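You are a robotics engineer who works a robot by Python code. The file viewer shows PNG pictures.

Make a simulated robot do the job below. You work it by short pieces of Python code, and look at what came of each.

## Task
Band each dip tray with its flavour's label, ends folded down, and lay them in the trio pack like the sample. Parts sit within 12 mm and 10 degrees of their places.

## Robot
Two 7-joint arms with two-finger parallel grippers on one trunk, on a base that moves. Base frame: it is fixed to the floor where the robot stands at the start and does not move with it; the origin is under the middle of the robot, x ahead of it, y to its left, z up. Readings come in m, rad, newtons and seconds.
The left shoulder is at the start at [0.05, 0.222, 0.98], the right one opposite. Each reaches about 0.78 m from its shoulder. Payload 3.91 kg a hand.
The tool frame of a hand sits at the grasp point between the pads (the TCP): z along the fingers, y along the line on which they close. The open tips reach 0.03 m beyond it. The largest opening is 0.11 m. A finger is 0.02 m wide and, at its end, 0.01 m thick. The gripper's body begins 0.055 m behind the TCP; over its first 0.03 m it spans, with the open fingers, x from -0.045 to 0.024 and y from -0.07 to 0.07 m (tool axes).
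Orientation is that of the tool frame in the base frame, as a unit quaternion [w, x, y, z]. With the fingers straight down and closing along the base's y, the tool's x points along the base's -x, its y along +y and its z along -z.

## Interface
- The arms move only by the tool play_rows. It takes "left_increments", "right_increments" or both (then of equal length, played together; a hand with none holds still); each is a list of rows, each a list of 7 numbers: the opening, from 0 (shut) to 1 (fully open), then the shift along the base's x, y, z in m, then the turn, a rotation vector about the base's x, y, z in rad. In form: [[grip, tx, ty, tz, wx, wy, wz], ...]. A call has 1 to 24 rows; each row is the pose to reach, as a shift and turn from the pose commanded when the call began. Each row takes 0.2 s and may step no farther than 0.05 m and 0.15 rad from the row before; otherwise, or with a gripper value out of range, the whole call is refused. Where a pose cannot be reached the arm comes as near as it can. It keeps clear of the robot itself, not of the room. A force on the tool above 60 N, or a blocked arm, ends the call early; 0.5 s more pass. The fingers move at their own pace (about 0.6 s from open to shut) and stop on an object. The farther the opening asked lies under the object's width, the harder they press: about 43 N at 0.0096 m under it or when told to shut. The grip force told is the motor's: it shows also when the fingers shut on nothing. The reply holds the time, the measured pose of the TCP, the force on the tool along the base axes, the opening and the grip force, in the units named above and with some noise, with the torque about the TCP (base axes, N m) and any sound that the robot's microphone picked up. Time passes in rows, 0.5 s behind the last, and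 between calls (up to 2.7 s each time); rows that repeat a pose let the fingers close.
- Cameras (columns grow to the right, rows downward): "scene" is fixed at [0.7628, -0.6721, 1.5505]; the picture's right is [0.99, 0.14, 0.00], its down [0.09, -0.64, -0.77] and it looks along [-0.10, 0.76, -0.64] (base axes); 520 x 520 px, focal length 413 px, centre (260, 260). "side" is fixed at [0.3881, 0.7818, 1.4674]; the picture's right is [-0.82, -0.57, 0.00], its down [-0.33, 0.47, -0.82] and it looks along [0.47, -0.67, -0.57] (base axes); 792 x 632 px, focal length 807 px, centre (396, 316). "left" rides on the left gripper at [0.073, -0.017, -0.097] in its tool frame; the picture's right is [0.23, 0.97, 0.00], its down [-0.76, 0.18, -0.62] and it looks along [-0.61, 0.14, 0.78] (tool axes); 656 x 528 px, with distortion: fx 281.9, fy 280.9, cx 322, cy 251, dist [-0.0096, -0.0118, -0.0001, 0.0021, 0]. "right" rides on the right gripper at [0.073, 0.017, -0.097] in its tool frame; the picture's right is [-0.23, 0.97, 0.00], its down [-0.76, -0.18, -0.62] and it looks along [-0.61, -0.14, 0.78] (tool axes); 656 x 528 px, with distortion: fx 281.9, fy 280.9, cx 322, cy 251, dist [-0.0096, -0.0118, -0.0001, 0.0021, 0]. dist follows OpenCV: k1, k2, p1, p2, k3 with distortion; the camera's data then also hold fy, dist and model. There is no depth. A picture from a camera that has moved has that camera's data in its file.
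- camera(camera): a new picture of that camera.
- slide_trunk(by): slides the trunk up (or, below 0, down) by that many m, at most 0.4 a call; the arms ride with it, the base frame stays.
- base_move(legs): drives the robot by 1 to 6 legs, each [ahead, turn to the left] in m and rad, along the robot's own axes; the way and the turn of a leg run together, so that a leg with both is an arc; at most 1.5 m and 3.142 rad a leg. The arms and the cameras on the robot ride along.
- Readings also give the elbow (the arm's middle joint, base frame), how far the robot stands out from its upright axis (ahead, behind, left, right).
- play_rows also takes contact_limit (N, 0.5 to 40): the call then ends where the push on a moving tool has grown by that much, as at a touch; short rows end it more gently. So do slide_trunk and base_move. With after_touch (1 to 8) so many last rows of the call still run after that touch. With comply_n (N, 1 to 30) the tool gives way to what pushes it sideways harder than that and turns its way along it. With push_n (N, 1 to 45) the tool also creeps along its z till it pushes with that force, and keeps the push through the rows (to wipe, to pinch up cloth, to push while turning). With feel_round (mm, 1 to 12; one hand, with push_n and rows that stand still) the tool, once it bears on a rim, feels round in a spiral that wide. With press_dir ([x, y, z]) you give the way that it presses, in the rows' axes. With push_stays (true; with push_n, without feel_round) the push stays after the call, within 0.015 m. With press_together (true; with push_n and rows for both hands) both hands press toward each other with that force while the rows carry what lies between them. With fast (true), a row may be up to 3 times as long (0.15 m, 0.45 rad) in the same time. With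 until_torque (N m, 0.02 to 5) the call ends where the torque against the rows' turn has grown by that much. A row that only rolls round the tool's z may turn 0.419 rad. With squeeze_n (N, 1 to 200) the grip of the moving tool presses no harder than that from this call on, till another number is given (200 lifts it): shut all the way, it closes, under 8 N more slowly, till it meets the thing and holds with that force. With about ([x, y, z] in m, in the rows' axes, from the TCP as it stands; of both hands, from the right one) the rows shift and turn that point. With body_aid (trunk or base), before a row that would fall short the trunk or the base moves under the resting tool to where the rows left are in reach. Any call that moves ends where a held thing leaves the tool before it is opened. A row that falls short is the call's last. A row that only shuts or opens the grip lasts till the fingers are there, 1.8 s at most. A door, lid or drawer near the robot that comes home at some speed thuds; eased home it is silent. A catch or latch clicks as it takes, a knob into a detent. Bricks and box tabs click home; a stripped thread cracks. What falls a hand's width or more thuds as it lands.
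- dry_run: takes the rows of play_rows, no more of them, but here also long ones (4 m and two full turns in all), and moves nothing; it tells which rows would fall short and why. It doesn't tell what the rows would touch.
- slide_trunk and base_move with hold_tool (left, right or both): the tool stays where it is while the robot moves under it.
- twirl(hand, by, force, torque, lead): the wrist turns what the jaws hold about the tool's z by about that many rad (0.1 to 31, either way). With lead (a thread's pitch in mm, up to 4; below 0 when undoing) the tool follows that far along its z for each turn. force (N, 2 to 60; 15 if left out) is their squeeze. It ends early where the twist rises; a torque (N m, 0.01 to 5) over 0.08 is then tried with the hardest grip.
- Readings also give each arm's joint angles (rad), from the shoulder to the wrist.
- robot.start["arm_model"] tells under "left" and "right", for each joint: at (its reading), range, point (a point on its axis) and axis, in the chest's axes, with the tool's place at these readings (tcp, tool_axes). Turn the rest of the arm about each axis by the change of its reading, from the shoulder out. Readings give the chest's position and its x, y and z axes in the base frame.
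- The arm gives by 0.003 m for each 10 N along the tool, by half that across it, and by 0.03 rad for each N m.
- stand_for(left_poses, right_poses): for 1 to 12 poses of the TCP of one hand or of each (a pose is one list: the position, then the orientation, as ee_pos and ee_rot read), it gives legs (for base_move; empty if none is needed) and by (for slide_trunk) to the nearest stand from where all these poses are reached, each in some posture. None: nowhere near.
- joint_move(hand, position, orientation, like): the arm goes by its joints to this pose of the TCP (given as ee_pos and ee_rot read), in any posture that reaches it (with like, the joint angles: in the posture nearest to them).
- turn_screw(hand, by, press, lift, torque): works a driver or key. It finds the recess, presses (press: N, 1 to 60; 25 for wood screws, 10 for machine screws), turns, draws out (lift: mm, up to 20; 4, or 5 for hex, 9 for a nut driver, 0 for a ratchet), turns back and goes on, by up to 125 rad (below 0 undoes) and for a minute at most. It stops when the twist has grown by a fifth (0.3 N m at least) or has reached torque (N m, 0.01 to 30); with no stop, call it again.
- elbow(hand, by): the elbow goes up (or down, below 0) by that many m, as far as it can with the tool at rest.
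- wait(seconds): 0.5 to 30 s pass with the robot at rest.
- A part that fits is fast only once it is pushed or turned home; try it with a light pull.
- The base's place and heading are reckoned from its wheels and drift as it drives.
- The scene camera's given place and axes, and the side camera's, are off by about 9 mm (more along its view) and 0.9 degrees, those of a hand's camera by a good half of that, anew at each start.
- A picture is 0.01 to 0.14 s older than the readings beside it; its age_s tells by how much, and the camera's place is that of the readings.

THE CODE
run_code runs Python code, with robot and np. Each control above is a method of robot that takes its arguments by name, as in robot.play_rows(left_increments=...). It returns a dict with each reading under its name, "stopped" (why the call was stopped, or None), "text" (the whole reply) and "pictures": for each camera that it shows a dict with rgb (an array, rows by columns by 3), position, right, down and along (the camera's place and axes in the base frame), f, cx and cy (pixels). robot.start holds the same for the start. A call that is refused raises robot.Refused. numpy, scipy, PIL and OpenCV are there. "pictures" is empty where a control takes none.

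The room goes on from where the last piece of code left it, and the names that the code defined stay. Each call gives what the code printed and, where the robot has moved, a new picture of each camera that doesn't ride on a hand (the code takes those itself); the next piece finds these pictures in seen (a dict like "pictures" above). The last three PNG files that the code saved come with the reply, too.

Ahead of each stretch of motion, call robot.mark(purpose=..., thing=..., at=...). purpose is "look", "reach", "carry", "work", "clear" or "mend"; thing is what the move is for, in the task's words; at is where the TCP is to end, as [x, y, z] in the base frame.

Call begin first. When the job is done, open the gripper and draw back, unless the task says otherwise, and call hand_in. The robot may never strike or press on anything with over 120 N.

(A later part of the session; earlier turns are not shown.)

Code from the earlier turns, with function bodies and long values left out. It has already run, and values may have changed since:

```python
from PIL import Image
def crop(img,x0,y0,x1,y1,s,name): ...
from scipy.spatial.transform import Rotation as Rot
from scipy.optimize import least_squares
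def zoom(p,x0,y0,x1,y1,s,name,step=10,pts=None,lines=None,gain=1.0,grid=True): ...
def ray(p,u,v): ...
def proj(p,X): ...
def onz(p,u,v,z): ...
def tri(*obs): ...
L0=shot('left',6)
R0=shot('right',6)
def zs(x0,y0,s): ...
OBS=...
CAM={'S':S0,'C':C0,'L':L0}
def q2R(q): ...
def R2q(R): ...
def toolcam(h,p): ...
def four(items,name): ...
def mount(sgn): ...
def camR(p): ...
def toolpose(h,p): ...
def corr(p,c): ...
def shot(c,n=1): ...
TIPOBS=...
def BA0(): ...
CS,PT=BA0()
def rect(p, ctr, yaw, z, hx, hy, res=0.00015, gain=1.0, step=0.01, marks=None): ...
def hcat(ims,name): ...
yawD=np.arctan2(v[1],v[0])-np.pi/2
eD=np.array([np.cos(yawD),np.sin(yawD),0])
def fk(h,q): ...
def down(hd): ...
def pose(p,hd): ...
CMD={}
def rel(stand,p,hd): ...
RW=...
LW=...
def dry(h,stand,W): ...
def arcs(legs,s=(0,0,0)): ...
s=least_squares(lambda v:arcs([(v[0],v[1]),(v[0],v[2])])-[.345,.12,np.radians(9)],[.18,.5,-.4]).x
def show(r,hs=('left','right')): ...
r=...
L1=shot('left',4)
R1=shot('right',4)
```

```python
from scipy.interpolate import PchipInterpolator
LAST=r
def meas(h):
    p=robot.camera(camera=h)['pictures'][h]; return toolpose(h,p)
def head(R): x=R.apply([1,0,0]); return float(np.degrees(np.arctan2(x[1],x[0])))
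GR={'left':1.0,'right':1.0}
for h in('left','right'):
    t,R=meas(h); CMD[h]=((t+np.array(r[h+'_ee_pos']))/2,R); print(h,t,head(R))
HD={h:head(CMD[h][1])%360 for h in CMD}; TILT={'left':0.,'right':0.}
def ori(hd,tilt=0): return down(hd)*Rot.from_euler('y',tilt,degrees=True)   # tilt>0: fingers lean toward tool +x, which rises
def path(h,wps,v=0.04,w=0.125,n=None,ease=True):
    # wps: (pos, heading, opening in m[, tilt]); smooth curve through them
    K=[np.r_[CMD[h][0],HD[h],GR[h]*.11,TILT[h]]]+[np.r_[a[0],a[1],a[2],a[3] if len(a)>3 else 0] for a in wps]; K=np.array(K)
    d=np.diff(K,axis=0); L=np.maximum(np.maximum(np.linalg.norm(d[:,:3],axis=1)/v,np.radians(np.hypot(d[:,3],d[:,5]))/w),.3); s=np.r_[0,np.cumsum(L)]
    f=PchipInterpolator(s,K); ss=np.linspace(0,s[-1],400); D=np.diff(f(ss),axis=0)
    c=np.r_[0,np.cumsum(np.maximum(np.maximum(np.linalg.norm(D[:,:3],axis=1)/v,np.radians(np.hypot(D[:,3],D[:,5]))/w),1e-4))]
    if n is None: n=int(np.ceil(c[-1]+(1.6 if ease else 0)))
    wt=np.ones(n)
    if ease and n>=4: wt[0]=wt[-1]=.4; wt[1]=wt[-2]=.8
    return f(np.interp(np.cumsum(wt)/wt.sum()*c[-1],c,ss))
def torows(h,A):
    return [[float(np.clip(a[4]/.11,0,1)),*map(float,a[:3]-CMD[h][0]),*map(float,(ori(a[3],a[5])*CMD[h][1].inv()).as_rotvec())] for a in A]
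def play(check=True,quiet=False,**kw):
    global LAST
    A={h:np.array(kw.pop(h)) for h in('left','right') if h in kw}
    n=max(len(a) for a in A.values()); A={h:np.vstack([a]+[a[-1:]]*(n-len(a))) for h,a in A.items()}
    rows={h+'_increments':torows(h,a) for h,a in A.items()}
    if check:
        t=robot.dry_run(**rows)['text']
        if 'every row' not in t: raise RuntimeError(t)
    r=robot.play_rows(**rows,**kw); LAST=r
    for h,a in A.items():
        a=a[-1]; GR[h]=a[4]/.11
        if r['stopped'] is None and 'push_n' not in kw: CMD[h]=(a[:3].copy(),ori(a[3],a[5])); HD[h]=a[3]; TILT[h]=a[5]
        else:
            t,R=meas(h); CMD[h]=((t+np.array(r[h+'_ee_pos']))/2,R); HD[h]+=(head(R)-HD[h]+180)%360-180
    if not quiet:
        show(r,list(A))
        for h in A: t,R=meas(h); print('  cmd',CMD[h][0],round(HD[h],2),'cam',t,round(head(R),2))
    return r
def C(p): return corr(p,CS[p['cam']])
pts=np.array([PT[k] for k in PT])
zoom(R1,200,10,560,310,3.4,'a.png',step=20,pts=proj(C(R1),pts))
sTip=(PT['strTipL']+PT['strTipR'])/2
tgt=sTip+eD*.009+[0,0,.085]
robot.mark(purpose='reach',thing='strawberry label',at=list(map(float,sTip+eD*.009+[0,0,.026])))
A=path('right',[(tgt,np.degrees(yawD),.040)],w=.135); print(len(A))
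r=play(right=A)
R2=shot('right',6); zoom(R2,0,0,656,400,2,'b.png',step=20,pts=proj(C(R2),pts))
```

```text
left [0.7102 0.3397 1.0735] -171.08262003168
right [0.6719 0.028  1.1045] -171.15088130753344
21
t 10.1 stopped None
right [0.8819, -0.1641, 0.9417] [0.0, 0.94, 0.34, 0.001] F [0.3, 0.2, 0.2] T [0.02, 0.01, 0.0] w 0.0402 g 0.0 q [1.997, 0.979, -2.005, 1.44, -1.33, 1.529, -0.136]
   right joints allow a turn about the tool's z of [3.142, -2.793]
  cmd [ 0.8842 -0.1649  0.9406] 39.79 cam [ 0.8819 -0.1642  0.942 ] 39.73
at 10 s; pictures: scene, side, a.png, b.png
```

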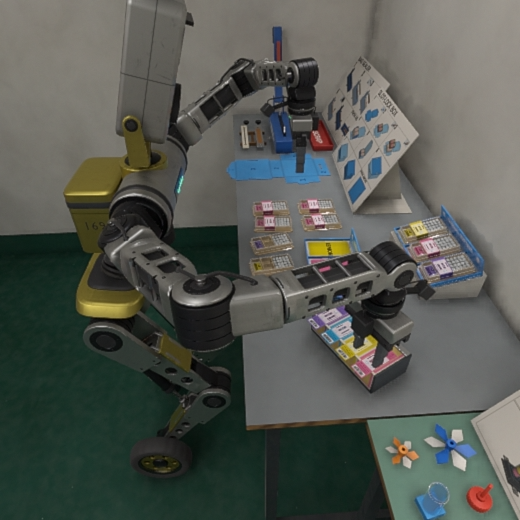

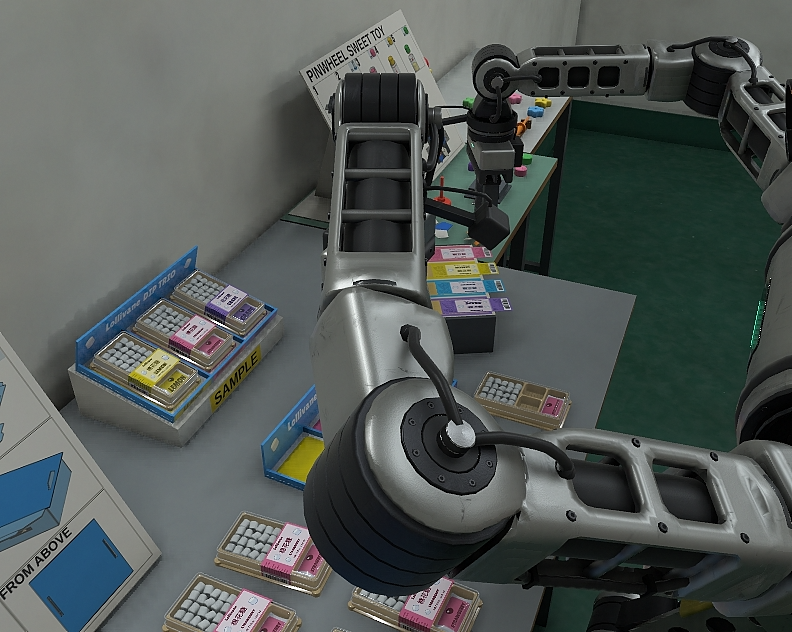

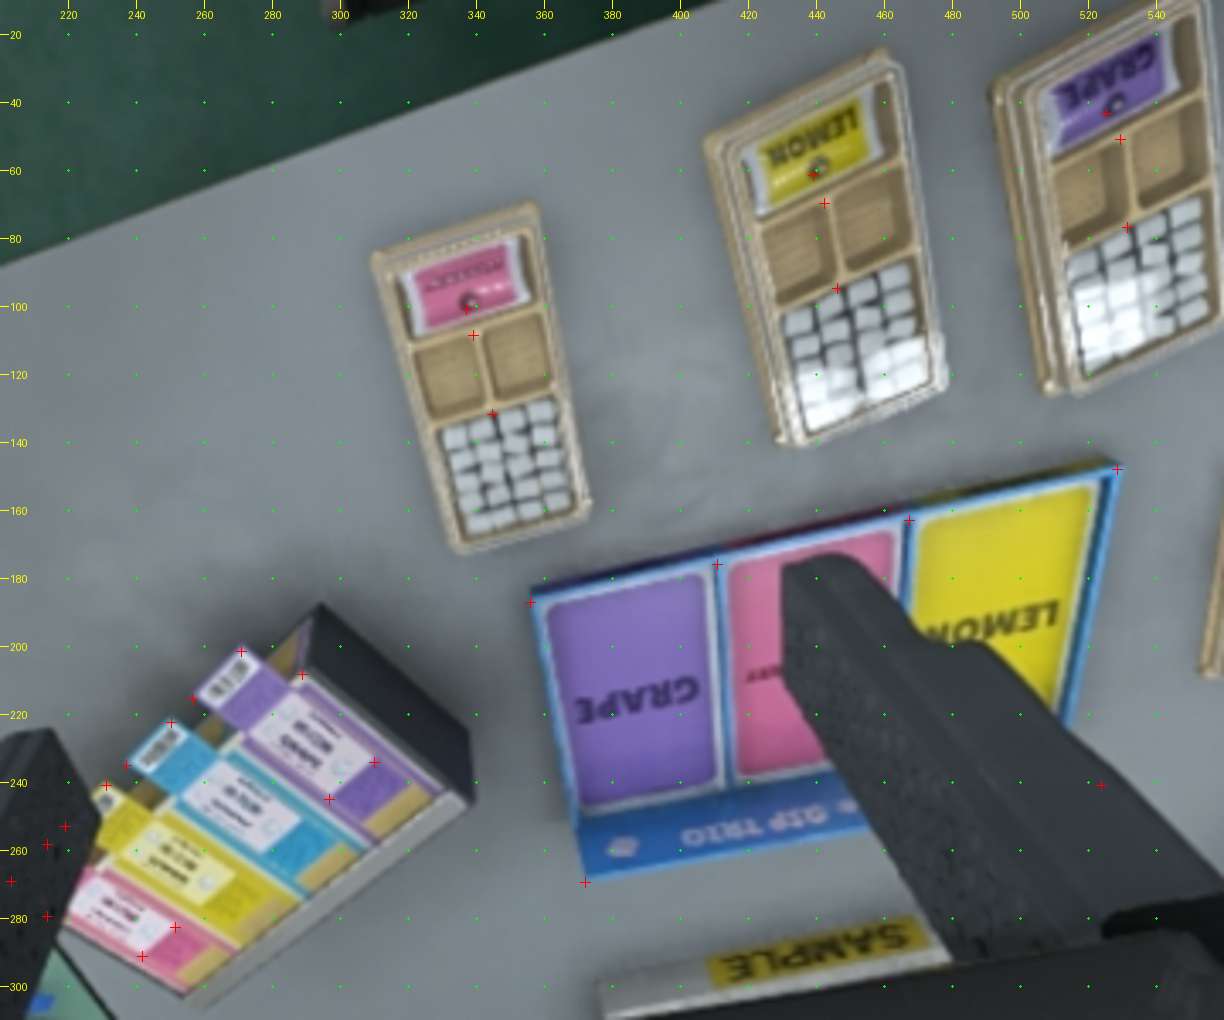

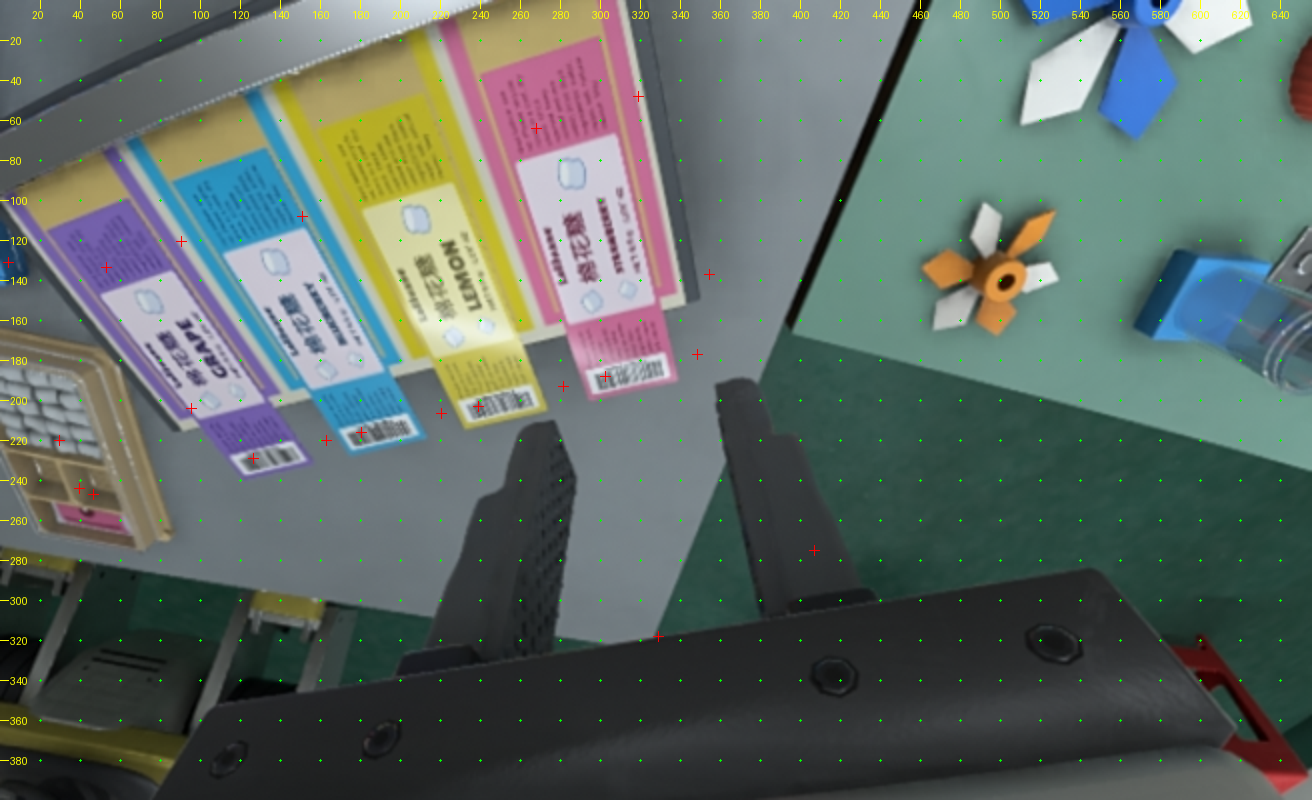

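```python
print(LAST['text'])
zoom(R2,200,10,400,250,5,'a.png',gain=1.3)
zoom(R2,10,60,230,280,5.5,'b.png',gain=1.3)
zoom(L1,20,0,340,250,4,'c.png',step=20,gain=1.3)
```

```text
clock: 10.1
left_ee_pos: [0.7086, 0.3389, 1.0737]
left_ee_rot: [0.0, -0.077, 0.997, 0.0]
left_force: [0.3, 0.6, 0.2]
left_wrist_torque: [0.04, 0.03, 0.01]
left_grip_width: 0.11
left_grasp_force: 0.1
left_joint angles: [2.059, 0.714, -1.548, 1.773, -1.129, 1.822, -2.019]
left_elbow: [0.5386, 0.5561, 1.184]
right_ee_pos: [0.8819, -0.1641, 0.9417]
right_ee_rot: [0.0, 0.94, 0.34, 0.001]
right_force: [0.3, 0.2, 0.2]
right_wrist_torque: [0.02, 0.01, 0.0]
right_grip_width: 0.0402
right_grasp_force: 0.0
right_joint angles: [1.997, 0.979, -2.005, 1.44, -1.33, 1.529, -0.136]
right_elbow: [0.628, -0.2984, 1.1382]
right joints allow a turn about the tool's z of: [3.142, -2.793]
trunk travel left (down, up): [-0.312, 0.17]
robot x, y, heading: [0.3421, 0.1213, 0.154]
stands out: [0.587, 0.293, 0.463, 0.526]
chest position: [0.3418, 0.1184, 1.0709]
chest axes: [[0.9881, 0.1538, 0.0001], [-0.1538, 0.9881, 0.0001], [-0.0001, -0.0001, 1.0]]
at 10 s; pictures: a.png, b.png, c.png
```

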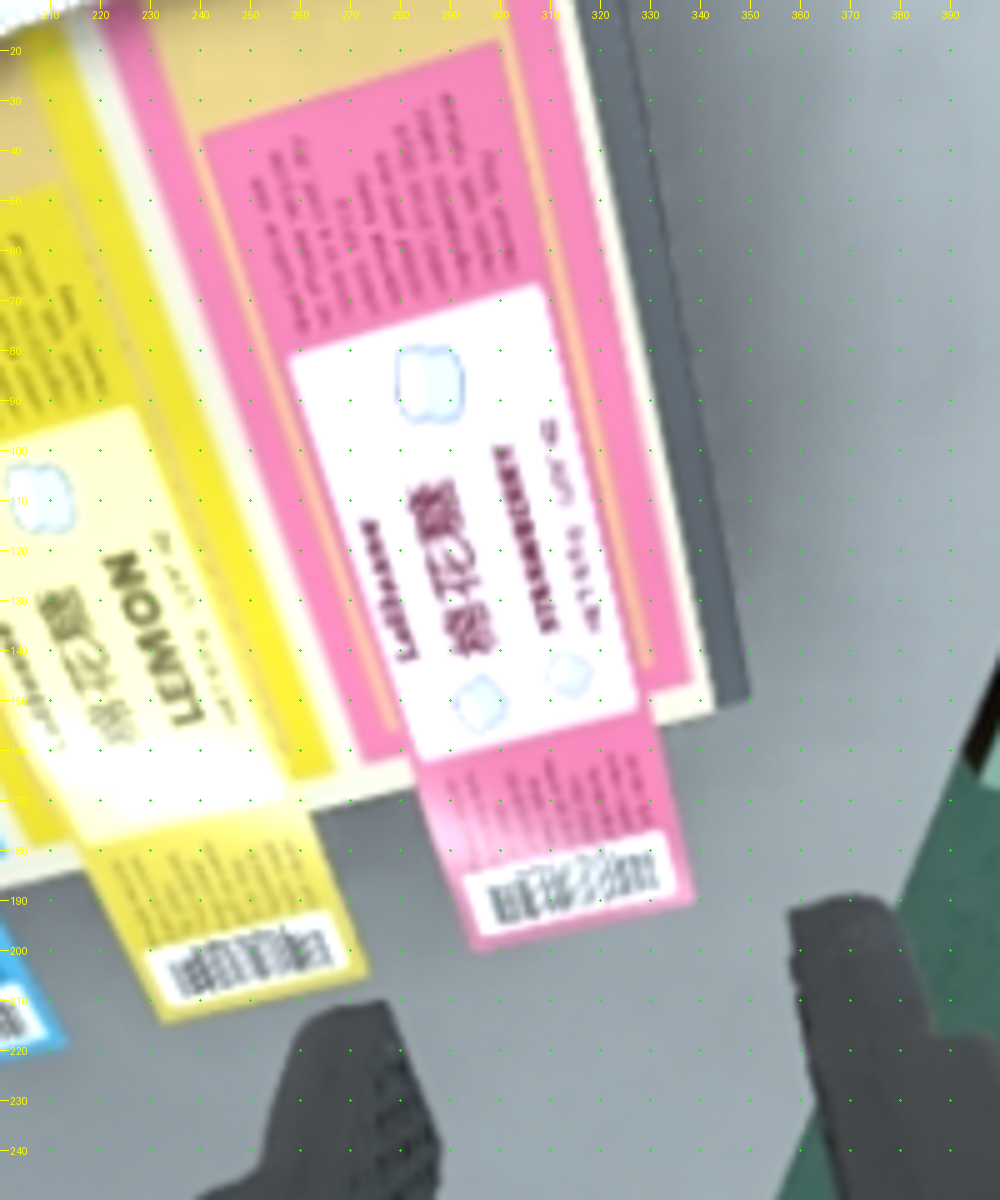

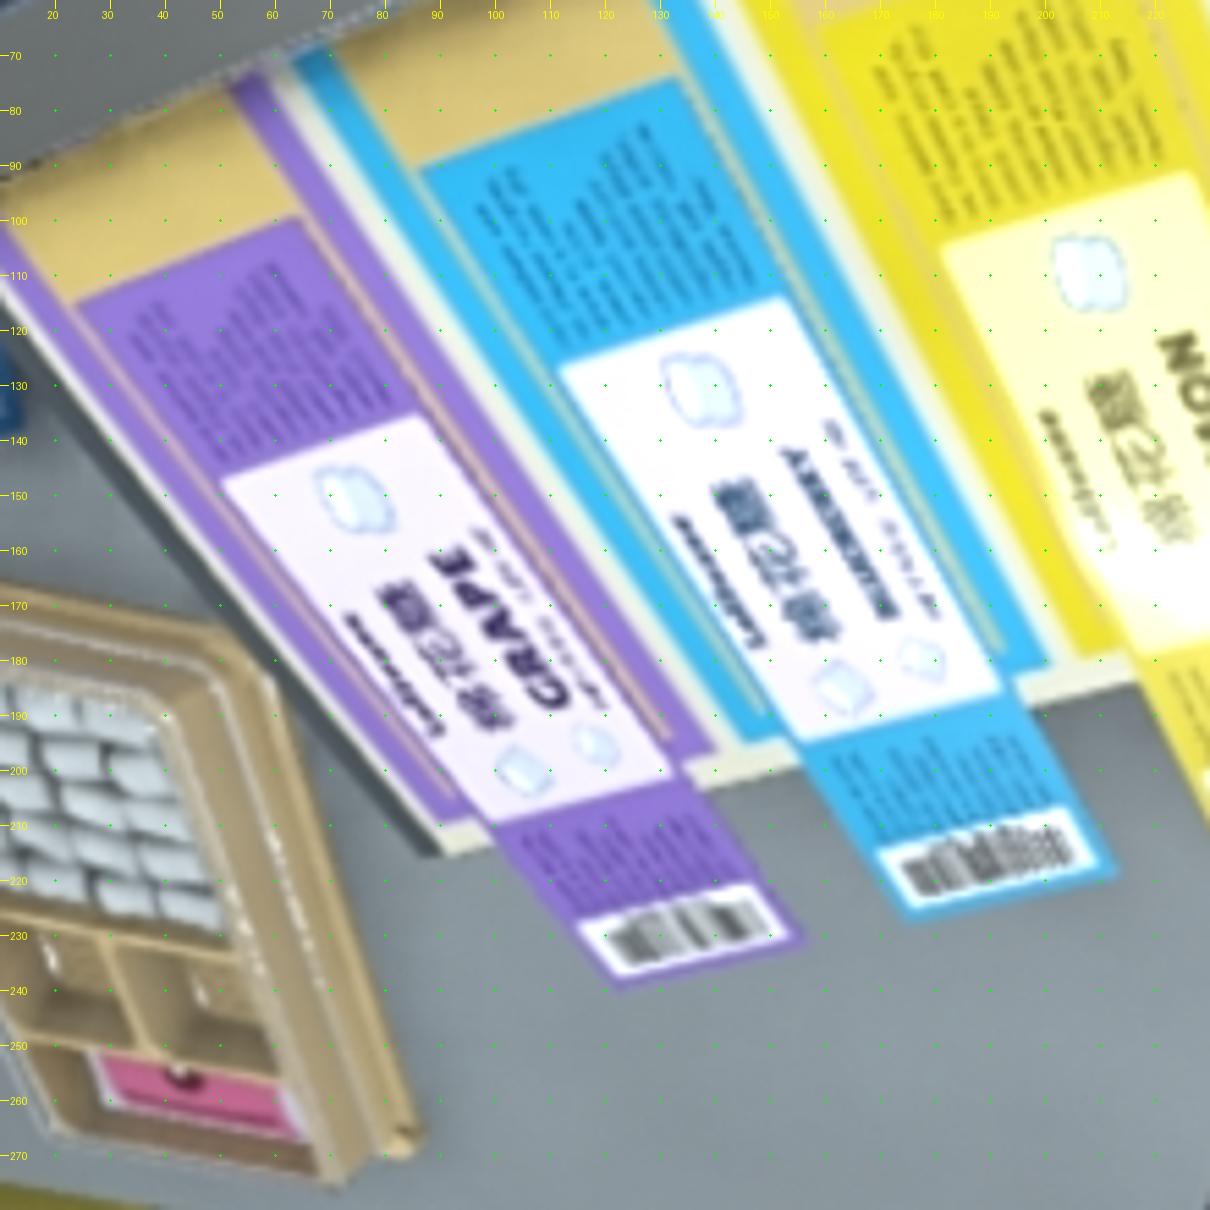

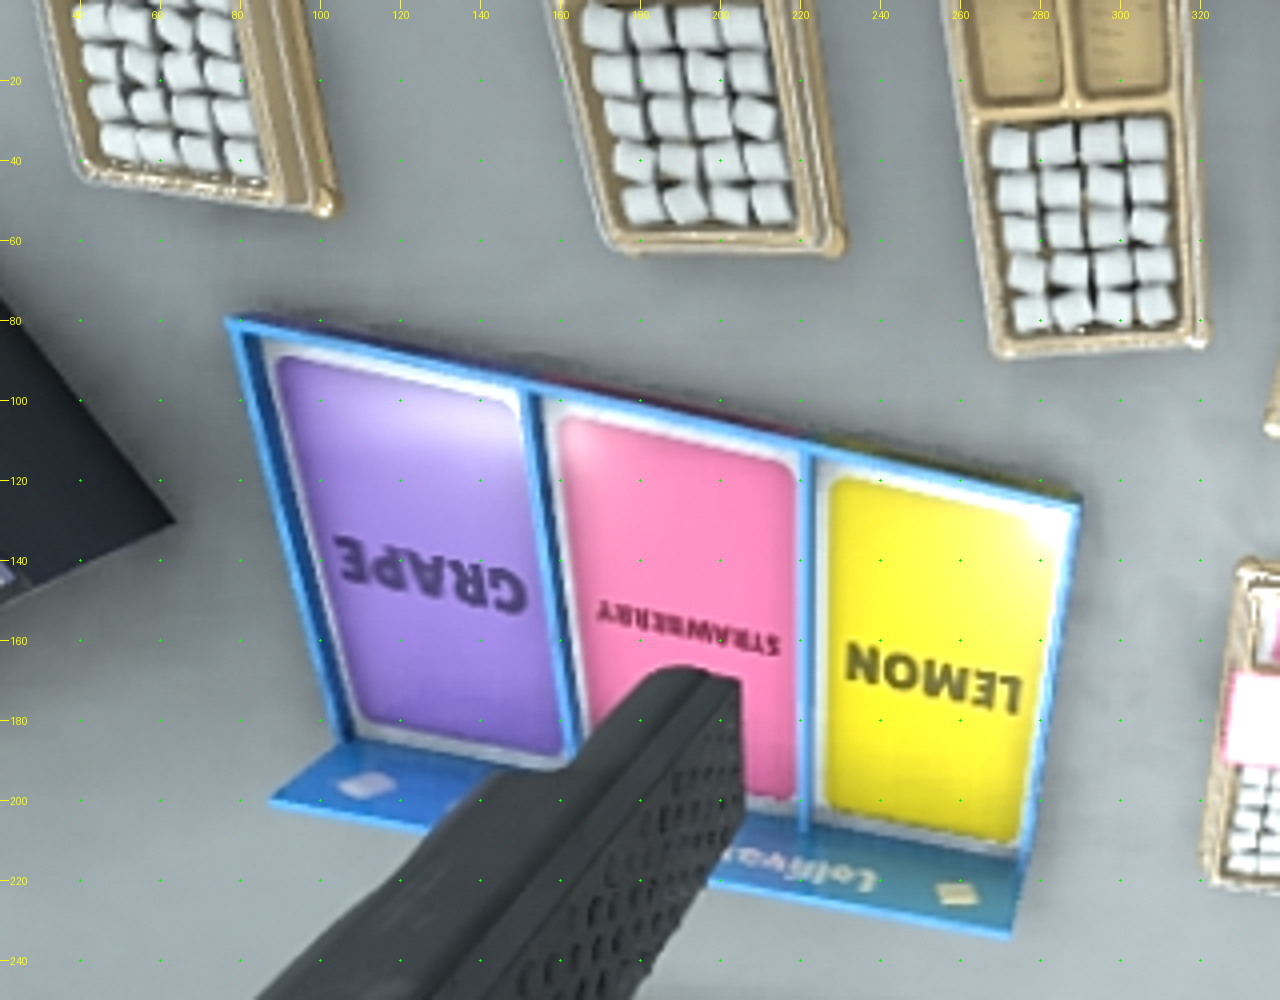

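```python
CAM.update(L1=L1,R1=R1,R2=R2)
def add(c,f,**kw):
    for k,v in kw.items(): OBS.setdefault(k,{})[c]=f(*v)
add('R1',zs(200,10,3.4),hdrTopR=(586,876),packFR=(528,597),packFL=(1124,463),div1=(719,557),div2=(911,515),grapeTipL=(241,643),grapeTipR=(191,692),blueTipL=(171,715),blueTipR=(125,759),lemTipL=(107,780),
    grapeW_bl=(377,757),grapeW_br=(333,793),strW_bl=(177,922),strW_br=(144,951),sT1=(494,406),sT2=(475,327),lT1=(843,280),lT2=(829,194),gT1=(1136,217),gT2=(1130,128),sDrop=(469,302),lDrop=(819,168),gDrop=(1116,104))
add('R1',zs(0,0,1),tabCorner=(101,128))
add('R2',zs(200,10,5),strTipL=(472,953),strTipR=(697,903),lemTipL=(161,1025),lemTipR=(371,975),strW_bl=(288,356),strW_br=(539,283),strW_fl=(422,763),strW_fr=(638,707),strEndL=(201,135),strEndR=(499,36),lemW_br=(132,404))
add('R2',zs(10,60,5.5),grapeTipL=(616,992),grapeTipR=(809,943),blueTipL=(908,925),blueTipR=(1121,875),grapeW_bl=(219,480),grapeW_br=(419,413),grapeW_fl=(496,824),grapeW_fr=(675,777),grapeEndL=(73,304),grapeEndR=(298,214),lemW_bl=(940,246),sT1=(103,936),sT2=(152,1050))
add('L1',zs(20,0,4),packFR=(224,317),packFL=(1081,505),div1=(525,389),div2=(807,449),hdrTopR=(269,801),hdrTopL=(1011,935),gT1=(1070,110))
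TIPOBS['right']+=[(1,-1,.0402,277.3,210),(-1,-1,.0402,288.3,238.5),(1,1,.0402,357.6,192.3)]
def move(p,t,Rm,about):
    q=dict(p); q['position']=about+Rm.apply(np.array(p['position'])-about)+t
    for k in('right','down','along'): q[k]=Rm.apply(p[k])
    return q
def BA(sp=.002,sr=.003):
    names=[k for k in OBS if len(OBS[k])>1]; cams=['side','scene','left','right']; ims=[c for c in CAM if CAM[c]['cam'] in('left','right')]
    X0=np.array([tri(*[(C(CAM[c]),*uv) for c,uv in OBS[k].items()])[0] for k in names]); n0=30+6*len(ims)
    def cam(x,c):
        p=CAM[c]; i=cams.index(p['cam']); q=corr(p,x[6*i:6*i+6])
        if c in ims:
            e=x[30+6*ims.index(c):][:6]; q=move(q,e[:3],Rot.from_rotvec(e[3:]),toolpose(p['cam'],p)[0])
        if c in('S','C','L','R'): q=move(q,np.r_[x[27:29],0],Rot.from_rotvec([0,0,x[29]]),np.array([.34,.12,0]))
        return q
    def f(x):
        fw,fz,fy=x[24:27]; X=x[n0:].reshape(-1,3); res=[]
        for c in CAM:
            idx=[i for i,k in enumerate(names) if c in OBS[k]]
            res+=list(((proj(cam(x,c),X[idx])-np.array([OBS[names[i]][c] for i in idx]))/0.5).ravel())
        for i,h in((2,'left'),(3,'right')):
            tc=corr(toolcam(h,L0),x[6*i:6*i+6]); T=np.array(TIPOBS[h])
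            res+=list(((proj(tc,np.c_[T[:,0]*fw,T[:,1]*(T[:,2]/2+fy),T[:,0]*0+fz])-T[:,3:])/0.6).ravel())
        for i,c in enumerate(cams):
            k=1 if i<2 else .55
            res+=list(x[6*i:6*i+3]/(0.006*k))+list(x[6*i+3:6*i+6]/(0.009*k))
        res+=[(fw-.01)/.0005,(fz-.03)/.0007,fy/.0005,x[27]/.008,x[28]/.008,x[29]/.015]
        res+=list((x[30:n0].reshape(-1,6)/[sp,sp,sp,sr,sr,sr]).ravel())
        return np.array(res)
    s=least_squares(f,np.r_[np.concatenate([CS[c] for c in cams]),.01,.03,0,np.zeros(n0-27),X0.ravel()],loss='soft_l1',x_scale=0.001,max_nfev=30)
    x=s.x; print('rms',np.sqrt(np.mean(s.fun**2)),'max',np.abs(s.fun).max(),'finger',x[24:27],'base',x[27:30])
    for i,c in enumerate(cams):print(c,x[6*i:6*i+6])
    for i,c in enumerate(ims):print(c,x[30+6*i:36+6*i])
    return {c:x[6*i:6*i+6] for i,c in enumerate(cams)},dict(zip(names,x[n0:].reshape(-1,3))),{c:cam(x,c) for c in CAM}
CS,PT,CC=BA()
for k in PT:print(k,PT[k])
t,R=toolpose('right',R2); zL=np.mean([PT[k][2] for k in PT if 'Tip' in k or 'W_' in k]); print(zL)
for k in OBS:
    if 'R2' in OBS[k] and k[1]!='T': print(k,R.inv().apply(onz(C(R2),*OBS[k]['R2'],zL)-t)*1000)
```

```text
rms 0.5103121995349209 max 2.261333997056223 finger [0.0095 0.03   0.0007] base [-0.0019  0.0016  0.0002]
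side [-0.001  -0.0012 -0.0063  0.0041  0.0048 -0.0002]
scene [-0.0032  0.0007  0.009   0.0004 -0.0082  0.0018]
left [ 0.0032  0.0004  0.0008 -0.001  -0.0035  0.0017]
right [ 0.0006 -0.0021 -0.0018  0.0047 -0.0005  0.0112]
L [-0.0001 -0.0019  0.0009 -0.001  -0.     -0.0007]
R [ 0.0005  0.0009  0.0002  0.0005 -0.0005  0.0008]
L1 [ 0.0002 -0.0003  0.      0.0002 -0.0002 -0.    ]
R1 [-0.0011  0.0006  0.0001 -0.0012  0.0001  0.0002]
R2 [ 0.001  -0.0004 -0.0013  0.0008 -0.0007 -0.0003]
hdrTopR [0.9148 0.0949 0.8489]
hdrTopL [0.8769 0.3338 0.8481]
packFR [0.7806 0.0719 0.8113]
packFL [0.7416 0.3129 0.8117]
div1 [0.77   0.1537 0.8104]
div2 [0.7574 0.2322 0.8099]
grapeTipL [ 0.7678 -0.0466  0.8597]
grapeTipR [ 0.7884 -0.0709  0.8593]
blueTipL [ 0.7981 -0.0829  0.8596]
blueTipR [ 0.8187 -0.1078  0.8593]
lemTipL [ 0.8284 -0.1191  0.8598]
lemTipR [ 0.8493 -0.1441  0.8593]
strTipL [ 0.8591 -0.1557  0.8597]
strTipR [ 0.8797 -0.1807  0.8594]
grapeW_bl [0.8266 0.0004 0.8595]
grapeW_br [ 0.8449 -0.0217  0.8592]
strW_bl [ 0.918 -0.109  0.859]
strW_br [ 0.9363 -0.131   0.8595]
dispFRtop [ 0.9045 -0.1709  0.8589]
dispFLtop [ 0.7813 -0.024   0.8586]
sT1 [0.6974 0.0584 0.8175]
sT2 [0.6696 0.0531 0.8174]
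lT1 [0.6647 0.1838 0.8174]
lT2 [0.6376 0.1742 0.8179]
gT1 [0.6519 0.282  0.8182]
gT2 [0.625  0.2705 0.8192]
sDrop [0.6615 0.051  0.8126]
lDrop [0.6297 0.1709 0.8132]
gDrop [0.6179 0.2667 0.8136]
tabCorner [ 0.6699 -0.2744  0.798 ]
0.8594270098416018
grapeTipL [ -14.0569 -166.0463   82.5727]
grapeTipR [ -13.3283 -133.5326   82.5645]
blueTipL [ -14.0099 -118.2197   82.5614]
blueTipR [-13.742  -85.4735  82.5535]
lemTipL [-13.7826 -70.592   82.55  ]
lemTipR [-13.3412 -37.6039  82.542 ]
strTipL [-13.4392 -22.4238  82.5385]
strTipR [-13.4815  10.2735  82.5308]
grapeW_bl [  61.9282 -163.9458   82.5228]
grapeW_br [  61.9272 -134.9163   82.516 ]
strW_bl [ 62.4256 -20.5393  82.4887]
strW_br [62.3746  8.2163 82.482 ]
strW_fl [ 14.7384 -20.6085  82.5197]
strW_fr [15.1163  8.3835 82.5127]
strEndL [ 83.3418 -21.9644  82.4755]
strEndR [83.6305  9.8589 82.4678]
lemW_br [ 62.2792 -39.3509  82.4933]
grapeW_fl [  14.0698 -163.5474   82.5538]
grapeW_fr [  14.1927 -135.3511   82.5471]
grapeEndL [  82.845  -165.3738   82.5095]
grapeEndR [  82.9664 -133.1894   82.5019]
lemW_bl [ 62.1919 -68.1165  82.5001]
at 10 s; pictures: none, as the robot has not moved
```

```python
def tool2(h,d): return CMD[h][0]+CMD[h][1].apply(np.array(d)/1000)
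A=path('right',[(tool2('right',[-5,-6.07,30]),HD['right'],.039),(tool2('right',[-5,-6.07,45]),HD['right'],.039)],v=.015)
r=play(right=A)
R3=shot('right',6); zoom(R3,180,0,420,270,4.5,'a.png',gain=1.3,pts=proj(C(R3),np.array(list(PT.values()))))
```

```text
t 11.4 stopped None
right [0.876, -0.1645, 0.8969] [0.001, 0.94, 0.341, 0.001] F [0.4, 0.2, -0.4] T [-0.01, 0.03, 0.02] w 0.0402 g 0.0 q [1.918, 1.007, -2.021, 1.494, -1.375, 1.433, -0.11]
   right joints allow a turn about the tool's z of [3.142, -2.793]
  cmd [ 0.8764 -0.1634  0.8956] 39.79 cam [ 0.8763 -0.1645  0.8974] 39.9
at 11 s; pictures: scene, side, a.png
```

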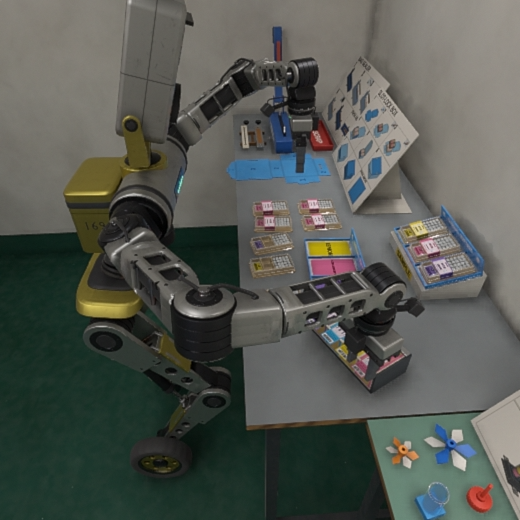

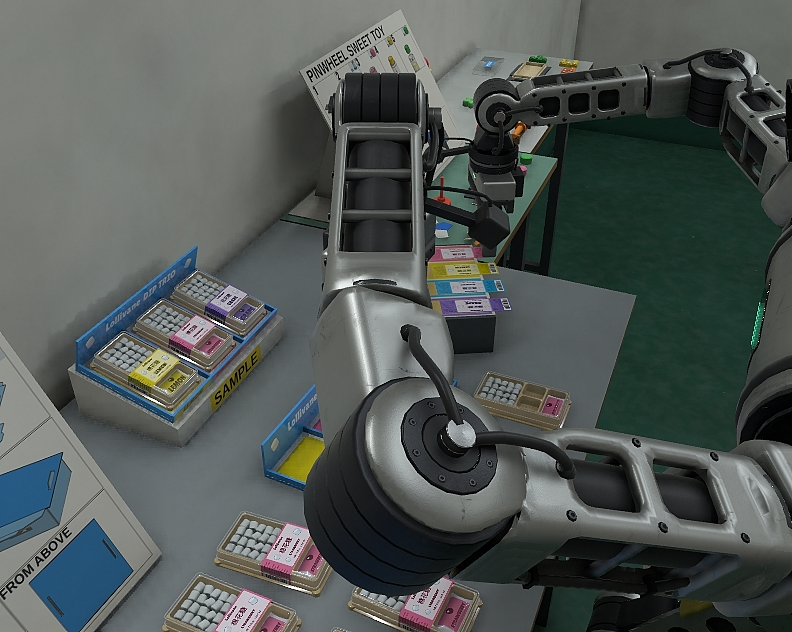

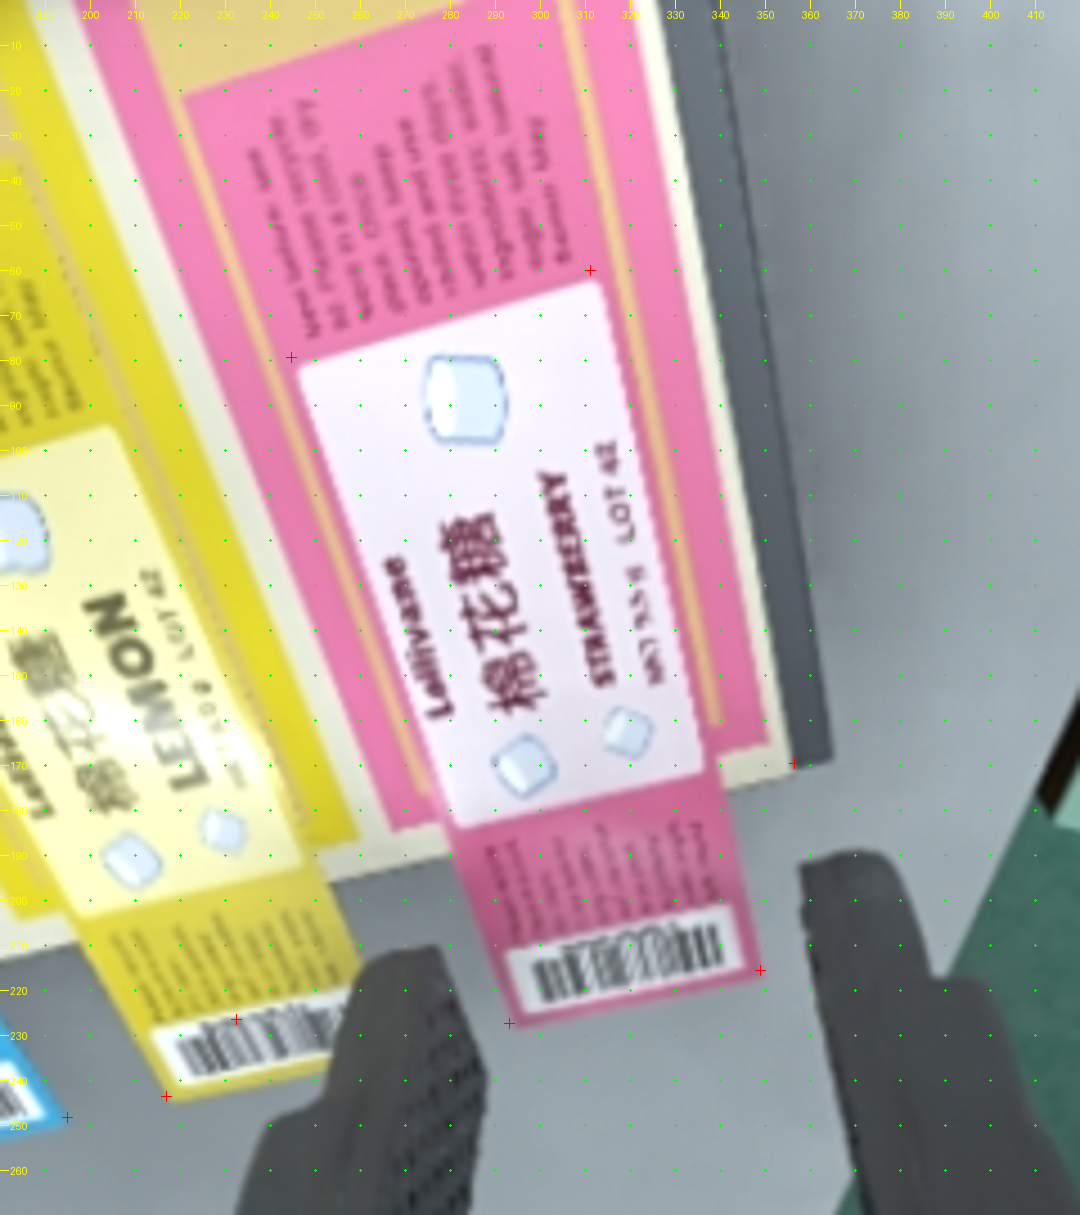

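```python
CAM.update(R3=R3)
add('R3',zs(180,0,4.5),strTipL=(514,1031),strTipR=(765,979),lemTipL=(171,1104),blueTipR=(72,1125),strW_bl=(296,367),strW_br=(597,279),strW_fl=(456,829),strW_fr=(705,770),strEndL=(182,97),lemW_br=(110,424),dispFRtop=(797,770))
CS,PT,CC=BA(sp=.0012,sr=.002)
t,R=toolpose('right',R3); zL=np.mean([PT[k][2] for k in PT if 'Tip' in k or 'W_' in k]); print(zL)
for k in OBS:
    if 'R3' in OBS[k] and k[1]!='T': print(k,R.inv().apply(onz(C(R3),*OBS[k]['R3'],zL)-t)*1000)
print(proj(corr(toolcam('right',R3),CS['right']),np.array([[.0095,-.0207,.03],[-.0095,-.0207,.03],[.0095,.0207,.03]])))
```

```text
rms 0.4980892166964934 max 2.2924386259430594 finger [0.0095 0.03   0.0008] base [-0.0014  0.0011  0.0003]
side [-0.0008 -0.0013 -0.0065  0.0041  0.0051  0.0001]
scene [-0.0043  0.0002  0.0095  0.0005 -0.0078  0.0016]
left [ 0.0035  0.0004  0.0006 -0.0013 -0.0054  0.0016]
right [ 0.0005 -0.002  -0.0021  0.0049 -0.0003  0.0113]
L [-0.0002 -0.0011  0.0005 -0.0006 -0.0001 -0.0007]
R [ 0.0003  0.0007  0.0001  0.0005 -0.0004  0.0008]
L1 [ 0.0002 -0.0002 -0.      0.0001 -0.0001  0.0002]
R1 [-0.0009  0.0002  0.0003 -0.0009  0.0002  0.0002]
R2 [ 0.0007 -0.0005 -0.0008  0.0002 -0.0005 -0.0001]
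R3 [ 0.      0.0006 -0.0002  0.      0.     -0.0005]
0.8603129778350159
blueTipR [ -8.5209 -80.017   36.8292]
lemTipL [ -8.5116 -65.405   36.8718]
strTipL [ -8.4093 -17.6541  37.0108]
strTipR [-8.5163 14.7721 37.1051]
strW_bl [ 66.9393 -15.6011  37.0871]
strW_br [66.8732 13.0437 37.1704]
dispFRtop [17.308  22.965  37.1531]
strW_fl [ 19.7124 -15.928   37.0421]
strW_fr [19.7549 13.0689 37.1265]
strEndL [ 87.8214 -17.1855  37.102 ]
lemW_br [ 66.8701 -34.4958  37.0321]
[[277.4483 209.922 ]
 [288.6845 238.7639]
 [356.6213 192.4432]]
at 11 s; pictures: none, as the robot has not moved
```

```python
def P_(h,d,g,hd=None,tilt=None): return np.r_[tool2(h,d),HD[h] if hd is None else hd,g,TILT[h] if tilt is None else tilt]
h='right'
r=play(right=[P_(h,[0,-1.4,3],.039),P_(h,[0,-1.5,8],.039),P_(h,[0,-1.5,13],.039)],contact_limit=4)
if r['stopped'] is None:
    R4=shot('right',4)
    r=play(right=[P_(h,[0,0,0],.030)]*3,squeeze_n=4)
    R5=shot('right',4)
    four([((R4,230,120,410,280,3.6),dict(gain=1.3)),((R5,230,120,410,280,3.6),dict(gain=1.3))],'a.png')
```

```text
t 12.4 stopped None
right [0.876, -0.164, 0.8841] [0.001, 0.94, 0.341, 0.001] F [0.1, -0.2, 0.4] T [0.01, 0.02, -0.02] w 0.0402 g 0.2 q [1.894, 1.009, -2.026, 1.501, -1.388, 1.405, -0.105]
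   right joints allow a turn about the tool's z of [3.142, -2.793]
  cmd [ 0.8755 -0.1622  0.8826] 39.79 cam [ 0.8773 -0.1629  0.8843] 39.87
t 13.6 stopped None
right [0.876, -0.164, 0.884] [0.001, 0.94, 0.341, 0.001] F [-0.1, 0.0, -0.1] T [0.02, 0.0, 0.0] w 0.0317 g 6.6 q [1.894, 1.009, -2.026, 1.501, -1.388, 1.405, -0.105]
   left_mean force [-0.22, 0.09, -0.06]
   right_mean force [-0.27, -0.04, 0.01]
   right joints allow a turn about the tool's z of [3.142, -2.793]
  cmd [ 0.8755 -0.1622  0.8826] 39.79 cam [ 0.8773 -0.1629  0.8842] 39.86
at 14 s; pictures: scene, side, a.png
```

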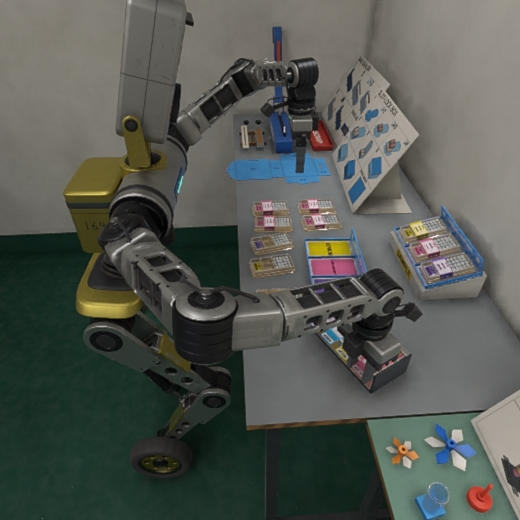

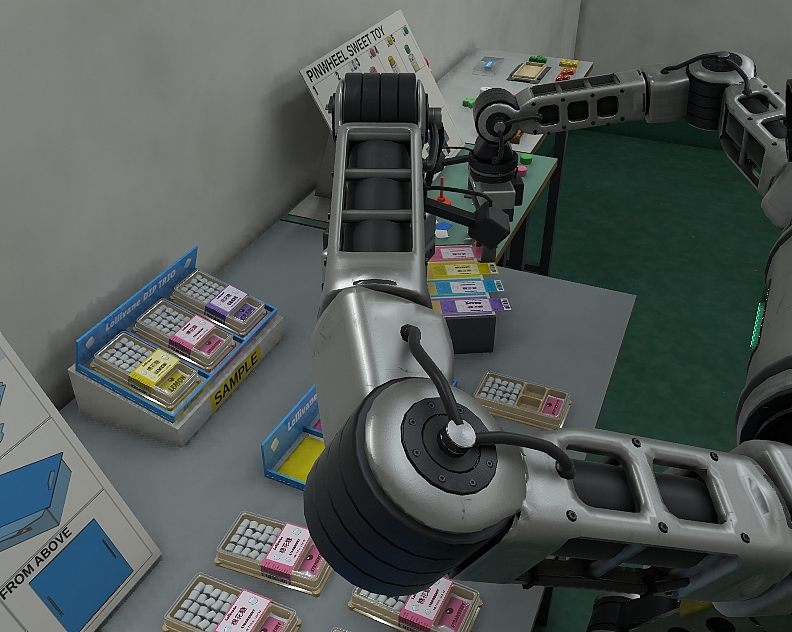

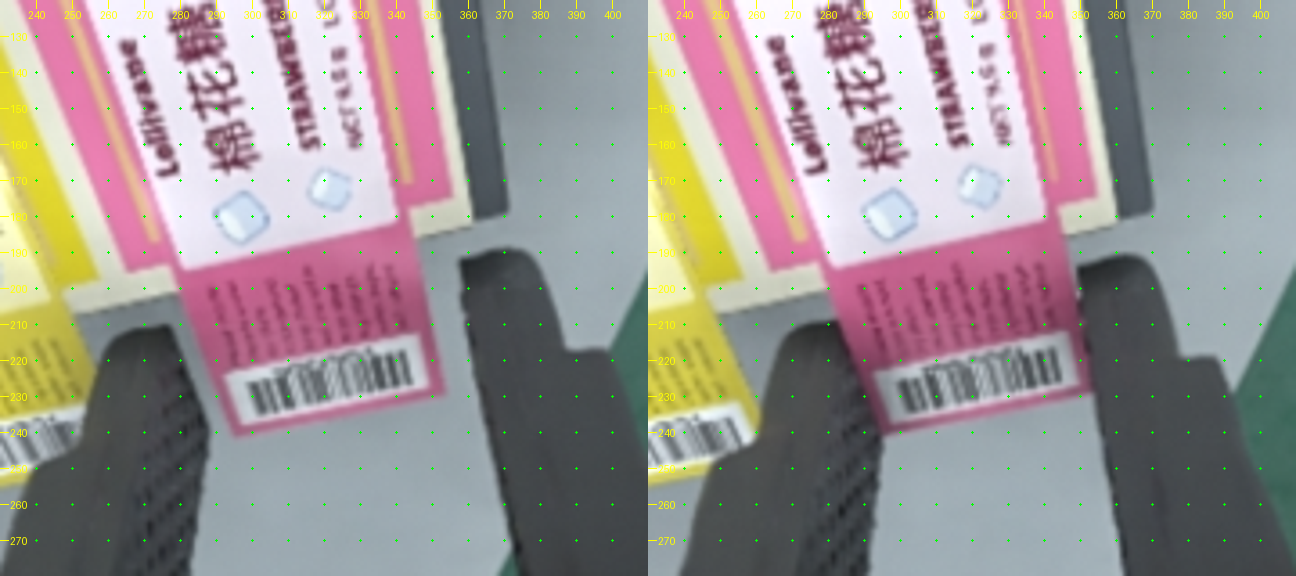

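```python
robot.mark(purpose='work',thing='strawberry label: peel it off the liner',at=list(map(float,tool2(h,[-6,0,-12]))))
r=play(right=[P_(h,[-.5,0,-1.5],.030),P_(h,[-1.5,0,-3.5],.030),P_(h,[-3,0,-6],.030),P_(h,[-4,0,-8],.030)],contact_limit=6)
R6=shot('right',4)
four([((R5,190,0,410,280,3),dict(gain=1.3)),((R6,190,0,410,280,3),dict(gain=1.3))],'a.png')
S1=shot('side',4); zoom(S1,420,215,520,295,9,'b.png',gain=1.3)
```

```text
t 14.9 stopped None
right [0.8722, -0.1639, 0.8925] [0.001, 0.94, 0.341, 0.001] F [0.4, -0.5, 0.0] T [0.02, -0.02, 0.01] w 0.0317 g 6.8 q [1.911, 1.023, -2.019, 1.517, -1.386, 1.426, -0.099]
   right joints allow a turn about the tool's z of [3.142, -2.793]
  cmd [ 0.8724 -0.1648  0.8906] 39.79 cam [ 0.8733 -0.1634  0.8921] 39.87
at 15 s; pictures: scene, side, a.png, b.png
```

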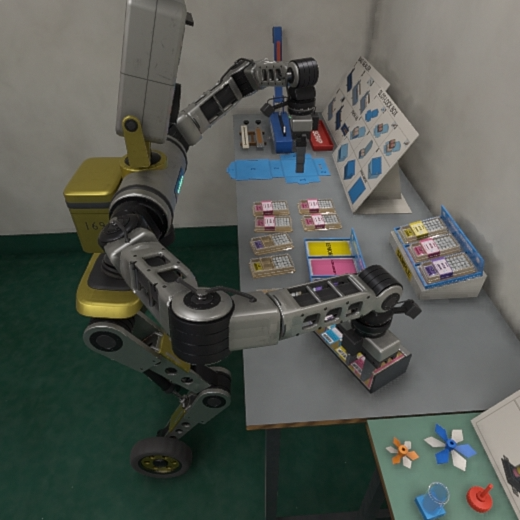

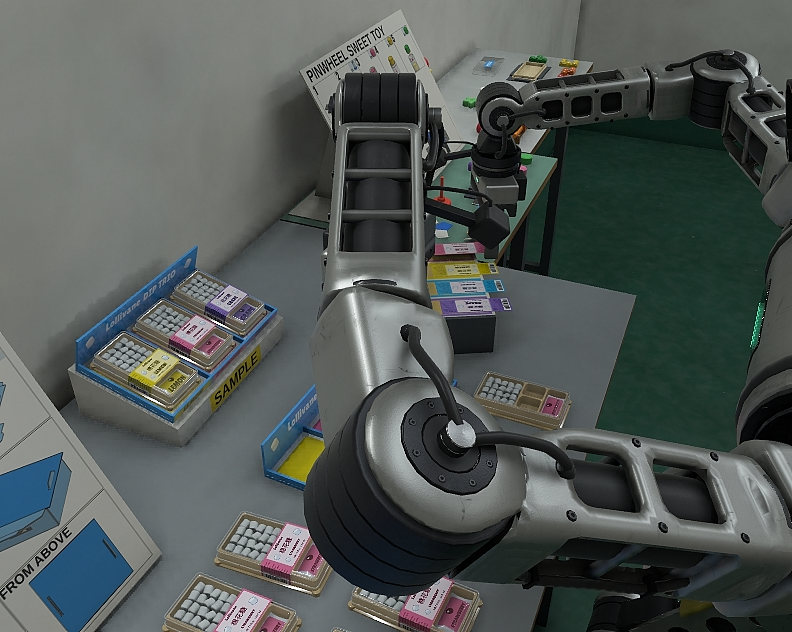

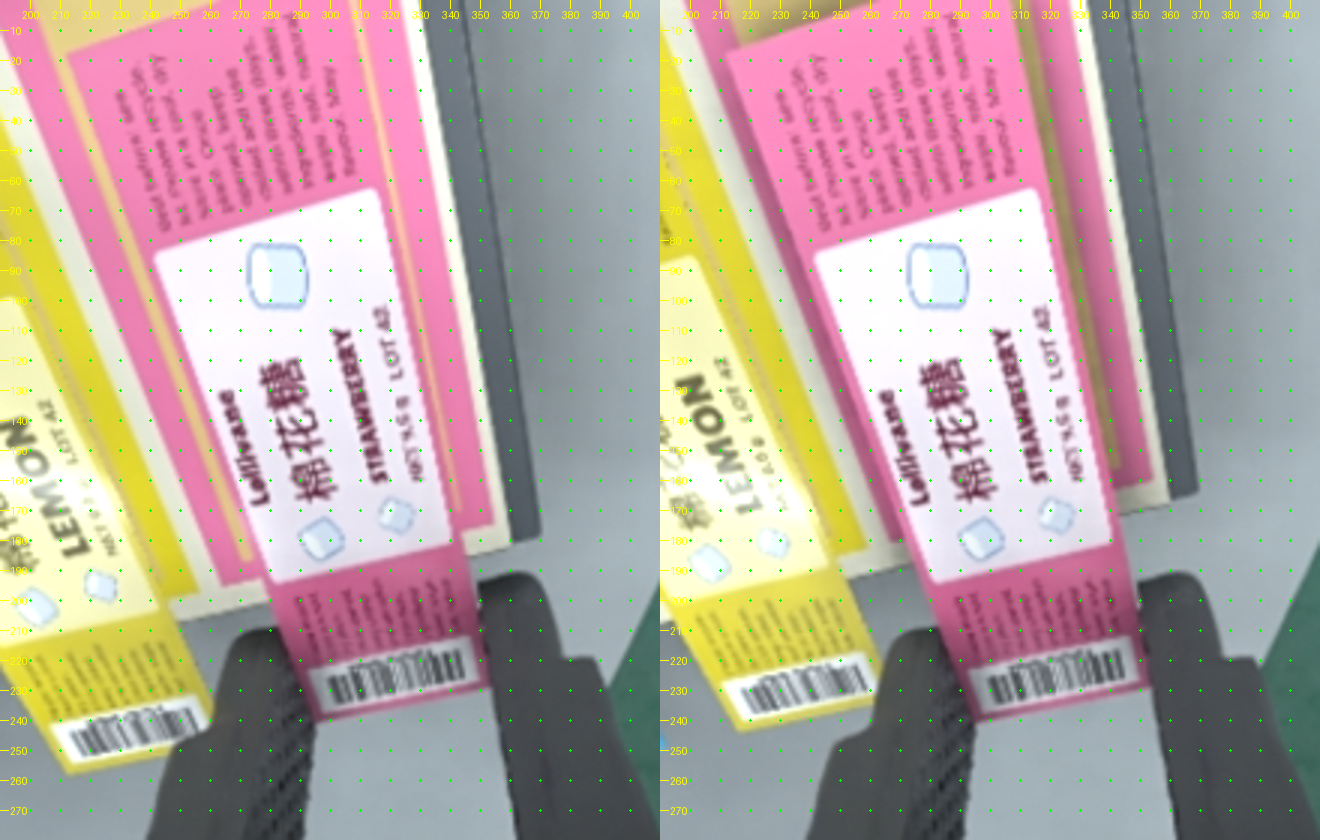

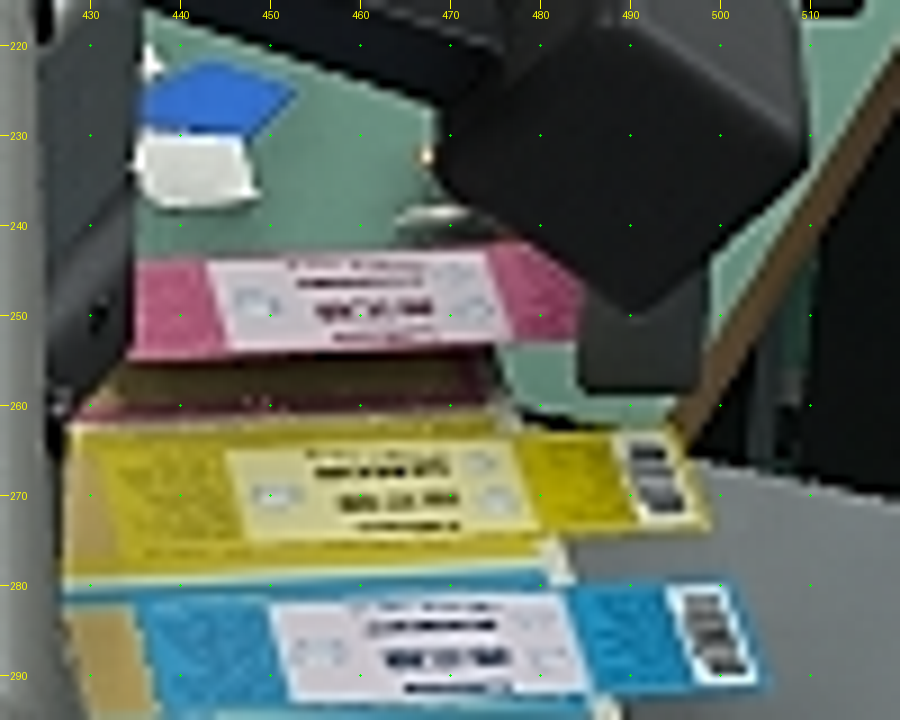

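```python
for k in('sT1','sT2','lT1','lT2','gT1','gT2','tabCorner'):print(k,PT[k])
TR={}
for f in'slg':
    a,b=PT[f+'T1'],PT[f+'T2']; TR[f]=[(a+b)/2,np.arctan2(*(a-b)[[1,0]])]; print(f,TR[f][0],np.degrees(TR[f][1]))
zR=np.mean([TR[f][0][2] for f in TR])
hcat([rect(CC[c],TR['s'][0],TR['s'][1],zR,.08,.04,gain=1.2,res=.0002) for c in('S','R1','L1')],'a.png')
b=onz(CC['S'],288,549,zR+.003);print(b)
hcat([rect(CC[c],b,np.radians(14),zR+.003,.08,.04,gain=1.1,res=.0002) for c in('S','R1','L1')],'b.png')
```

```text
sT1 [0.6973 0.0582 0.8181]
sT2 [0.6695 0.0529 0.818 ]
lT1 [0.6646 0.1835 0.818 ]
lT2 [0.6375 0.1739 0.8184]
gT1 [0.6518 0.2817 0.8188]
gT2 [0.6249 0.2702 0.8198]
tabCorner [ 0.6697 -0.2745  0.7984]
s [0.6834 0.0555 0.818 ] 10.818852418732334
l [0.6511 0.1787 0.8182] 19.54168849147821
g [0.6384 0.2759 0.8193] 23.13921748501498
[0.7755 0.4092 0.8215]
at 15 s; pictures: a.png, b.png
```

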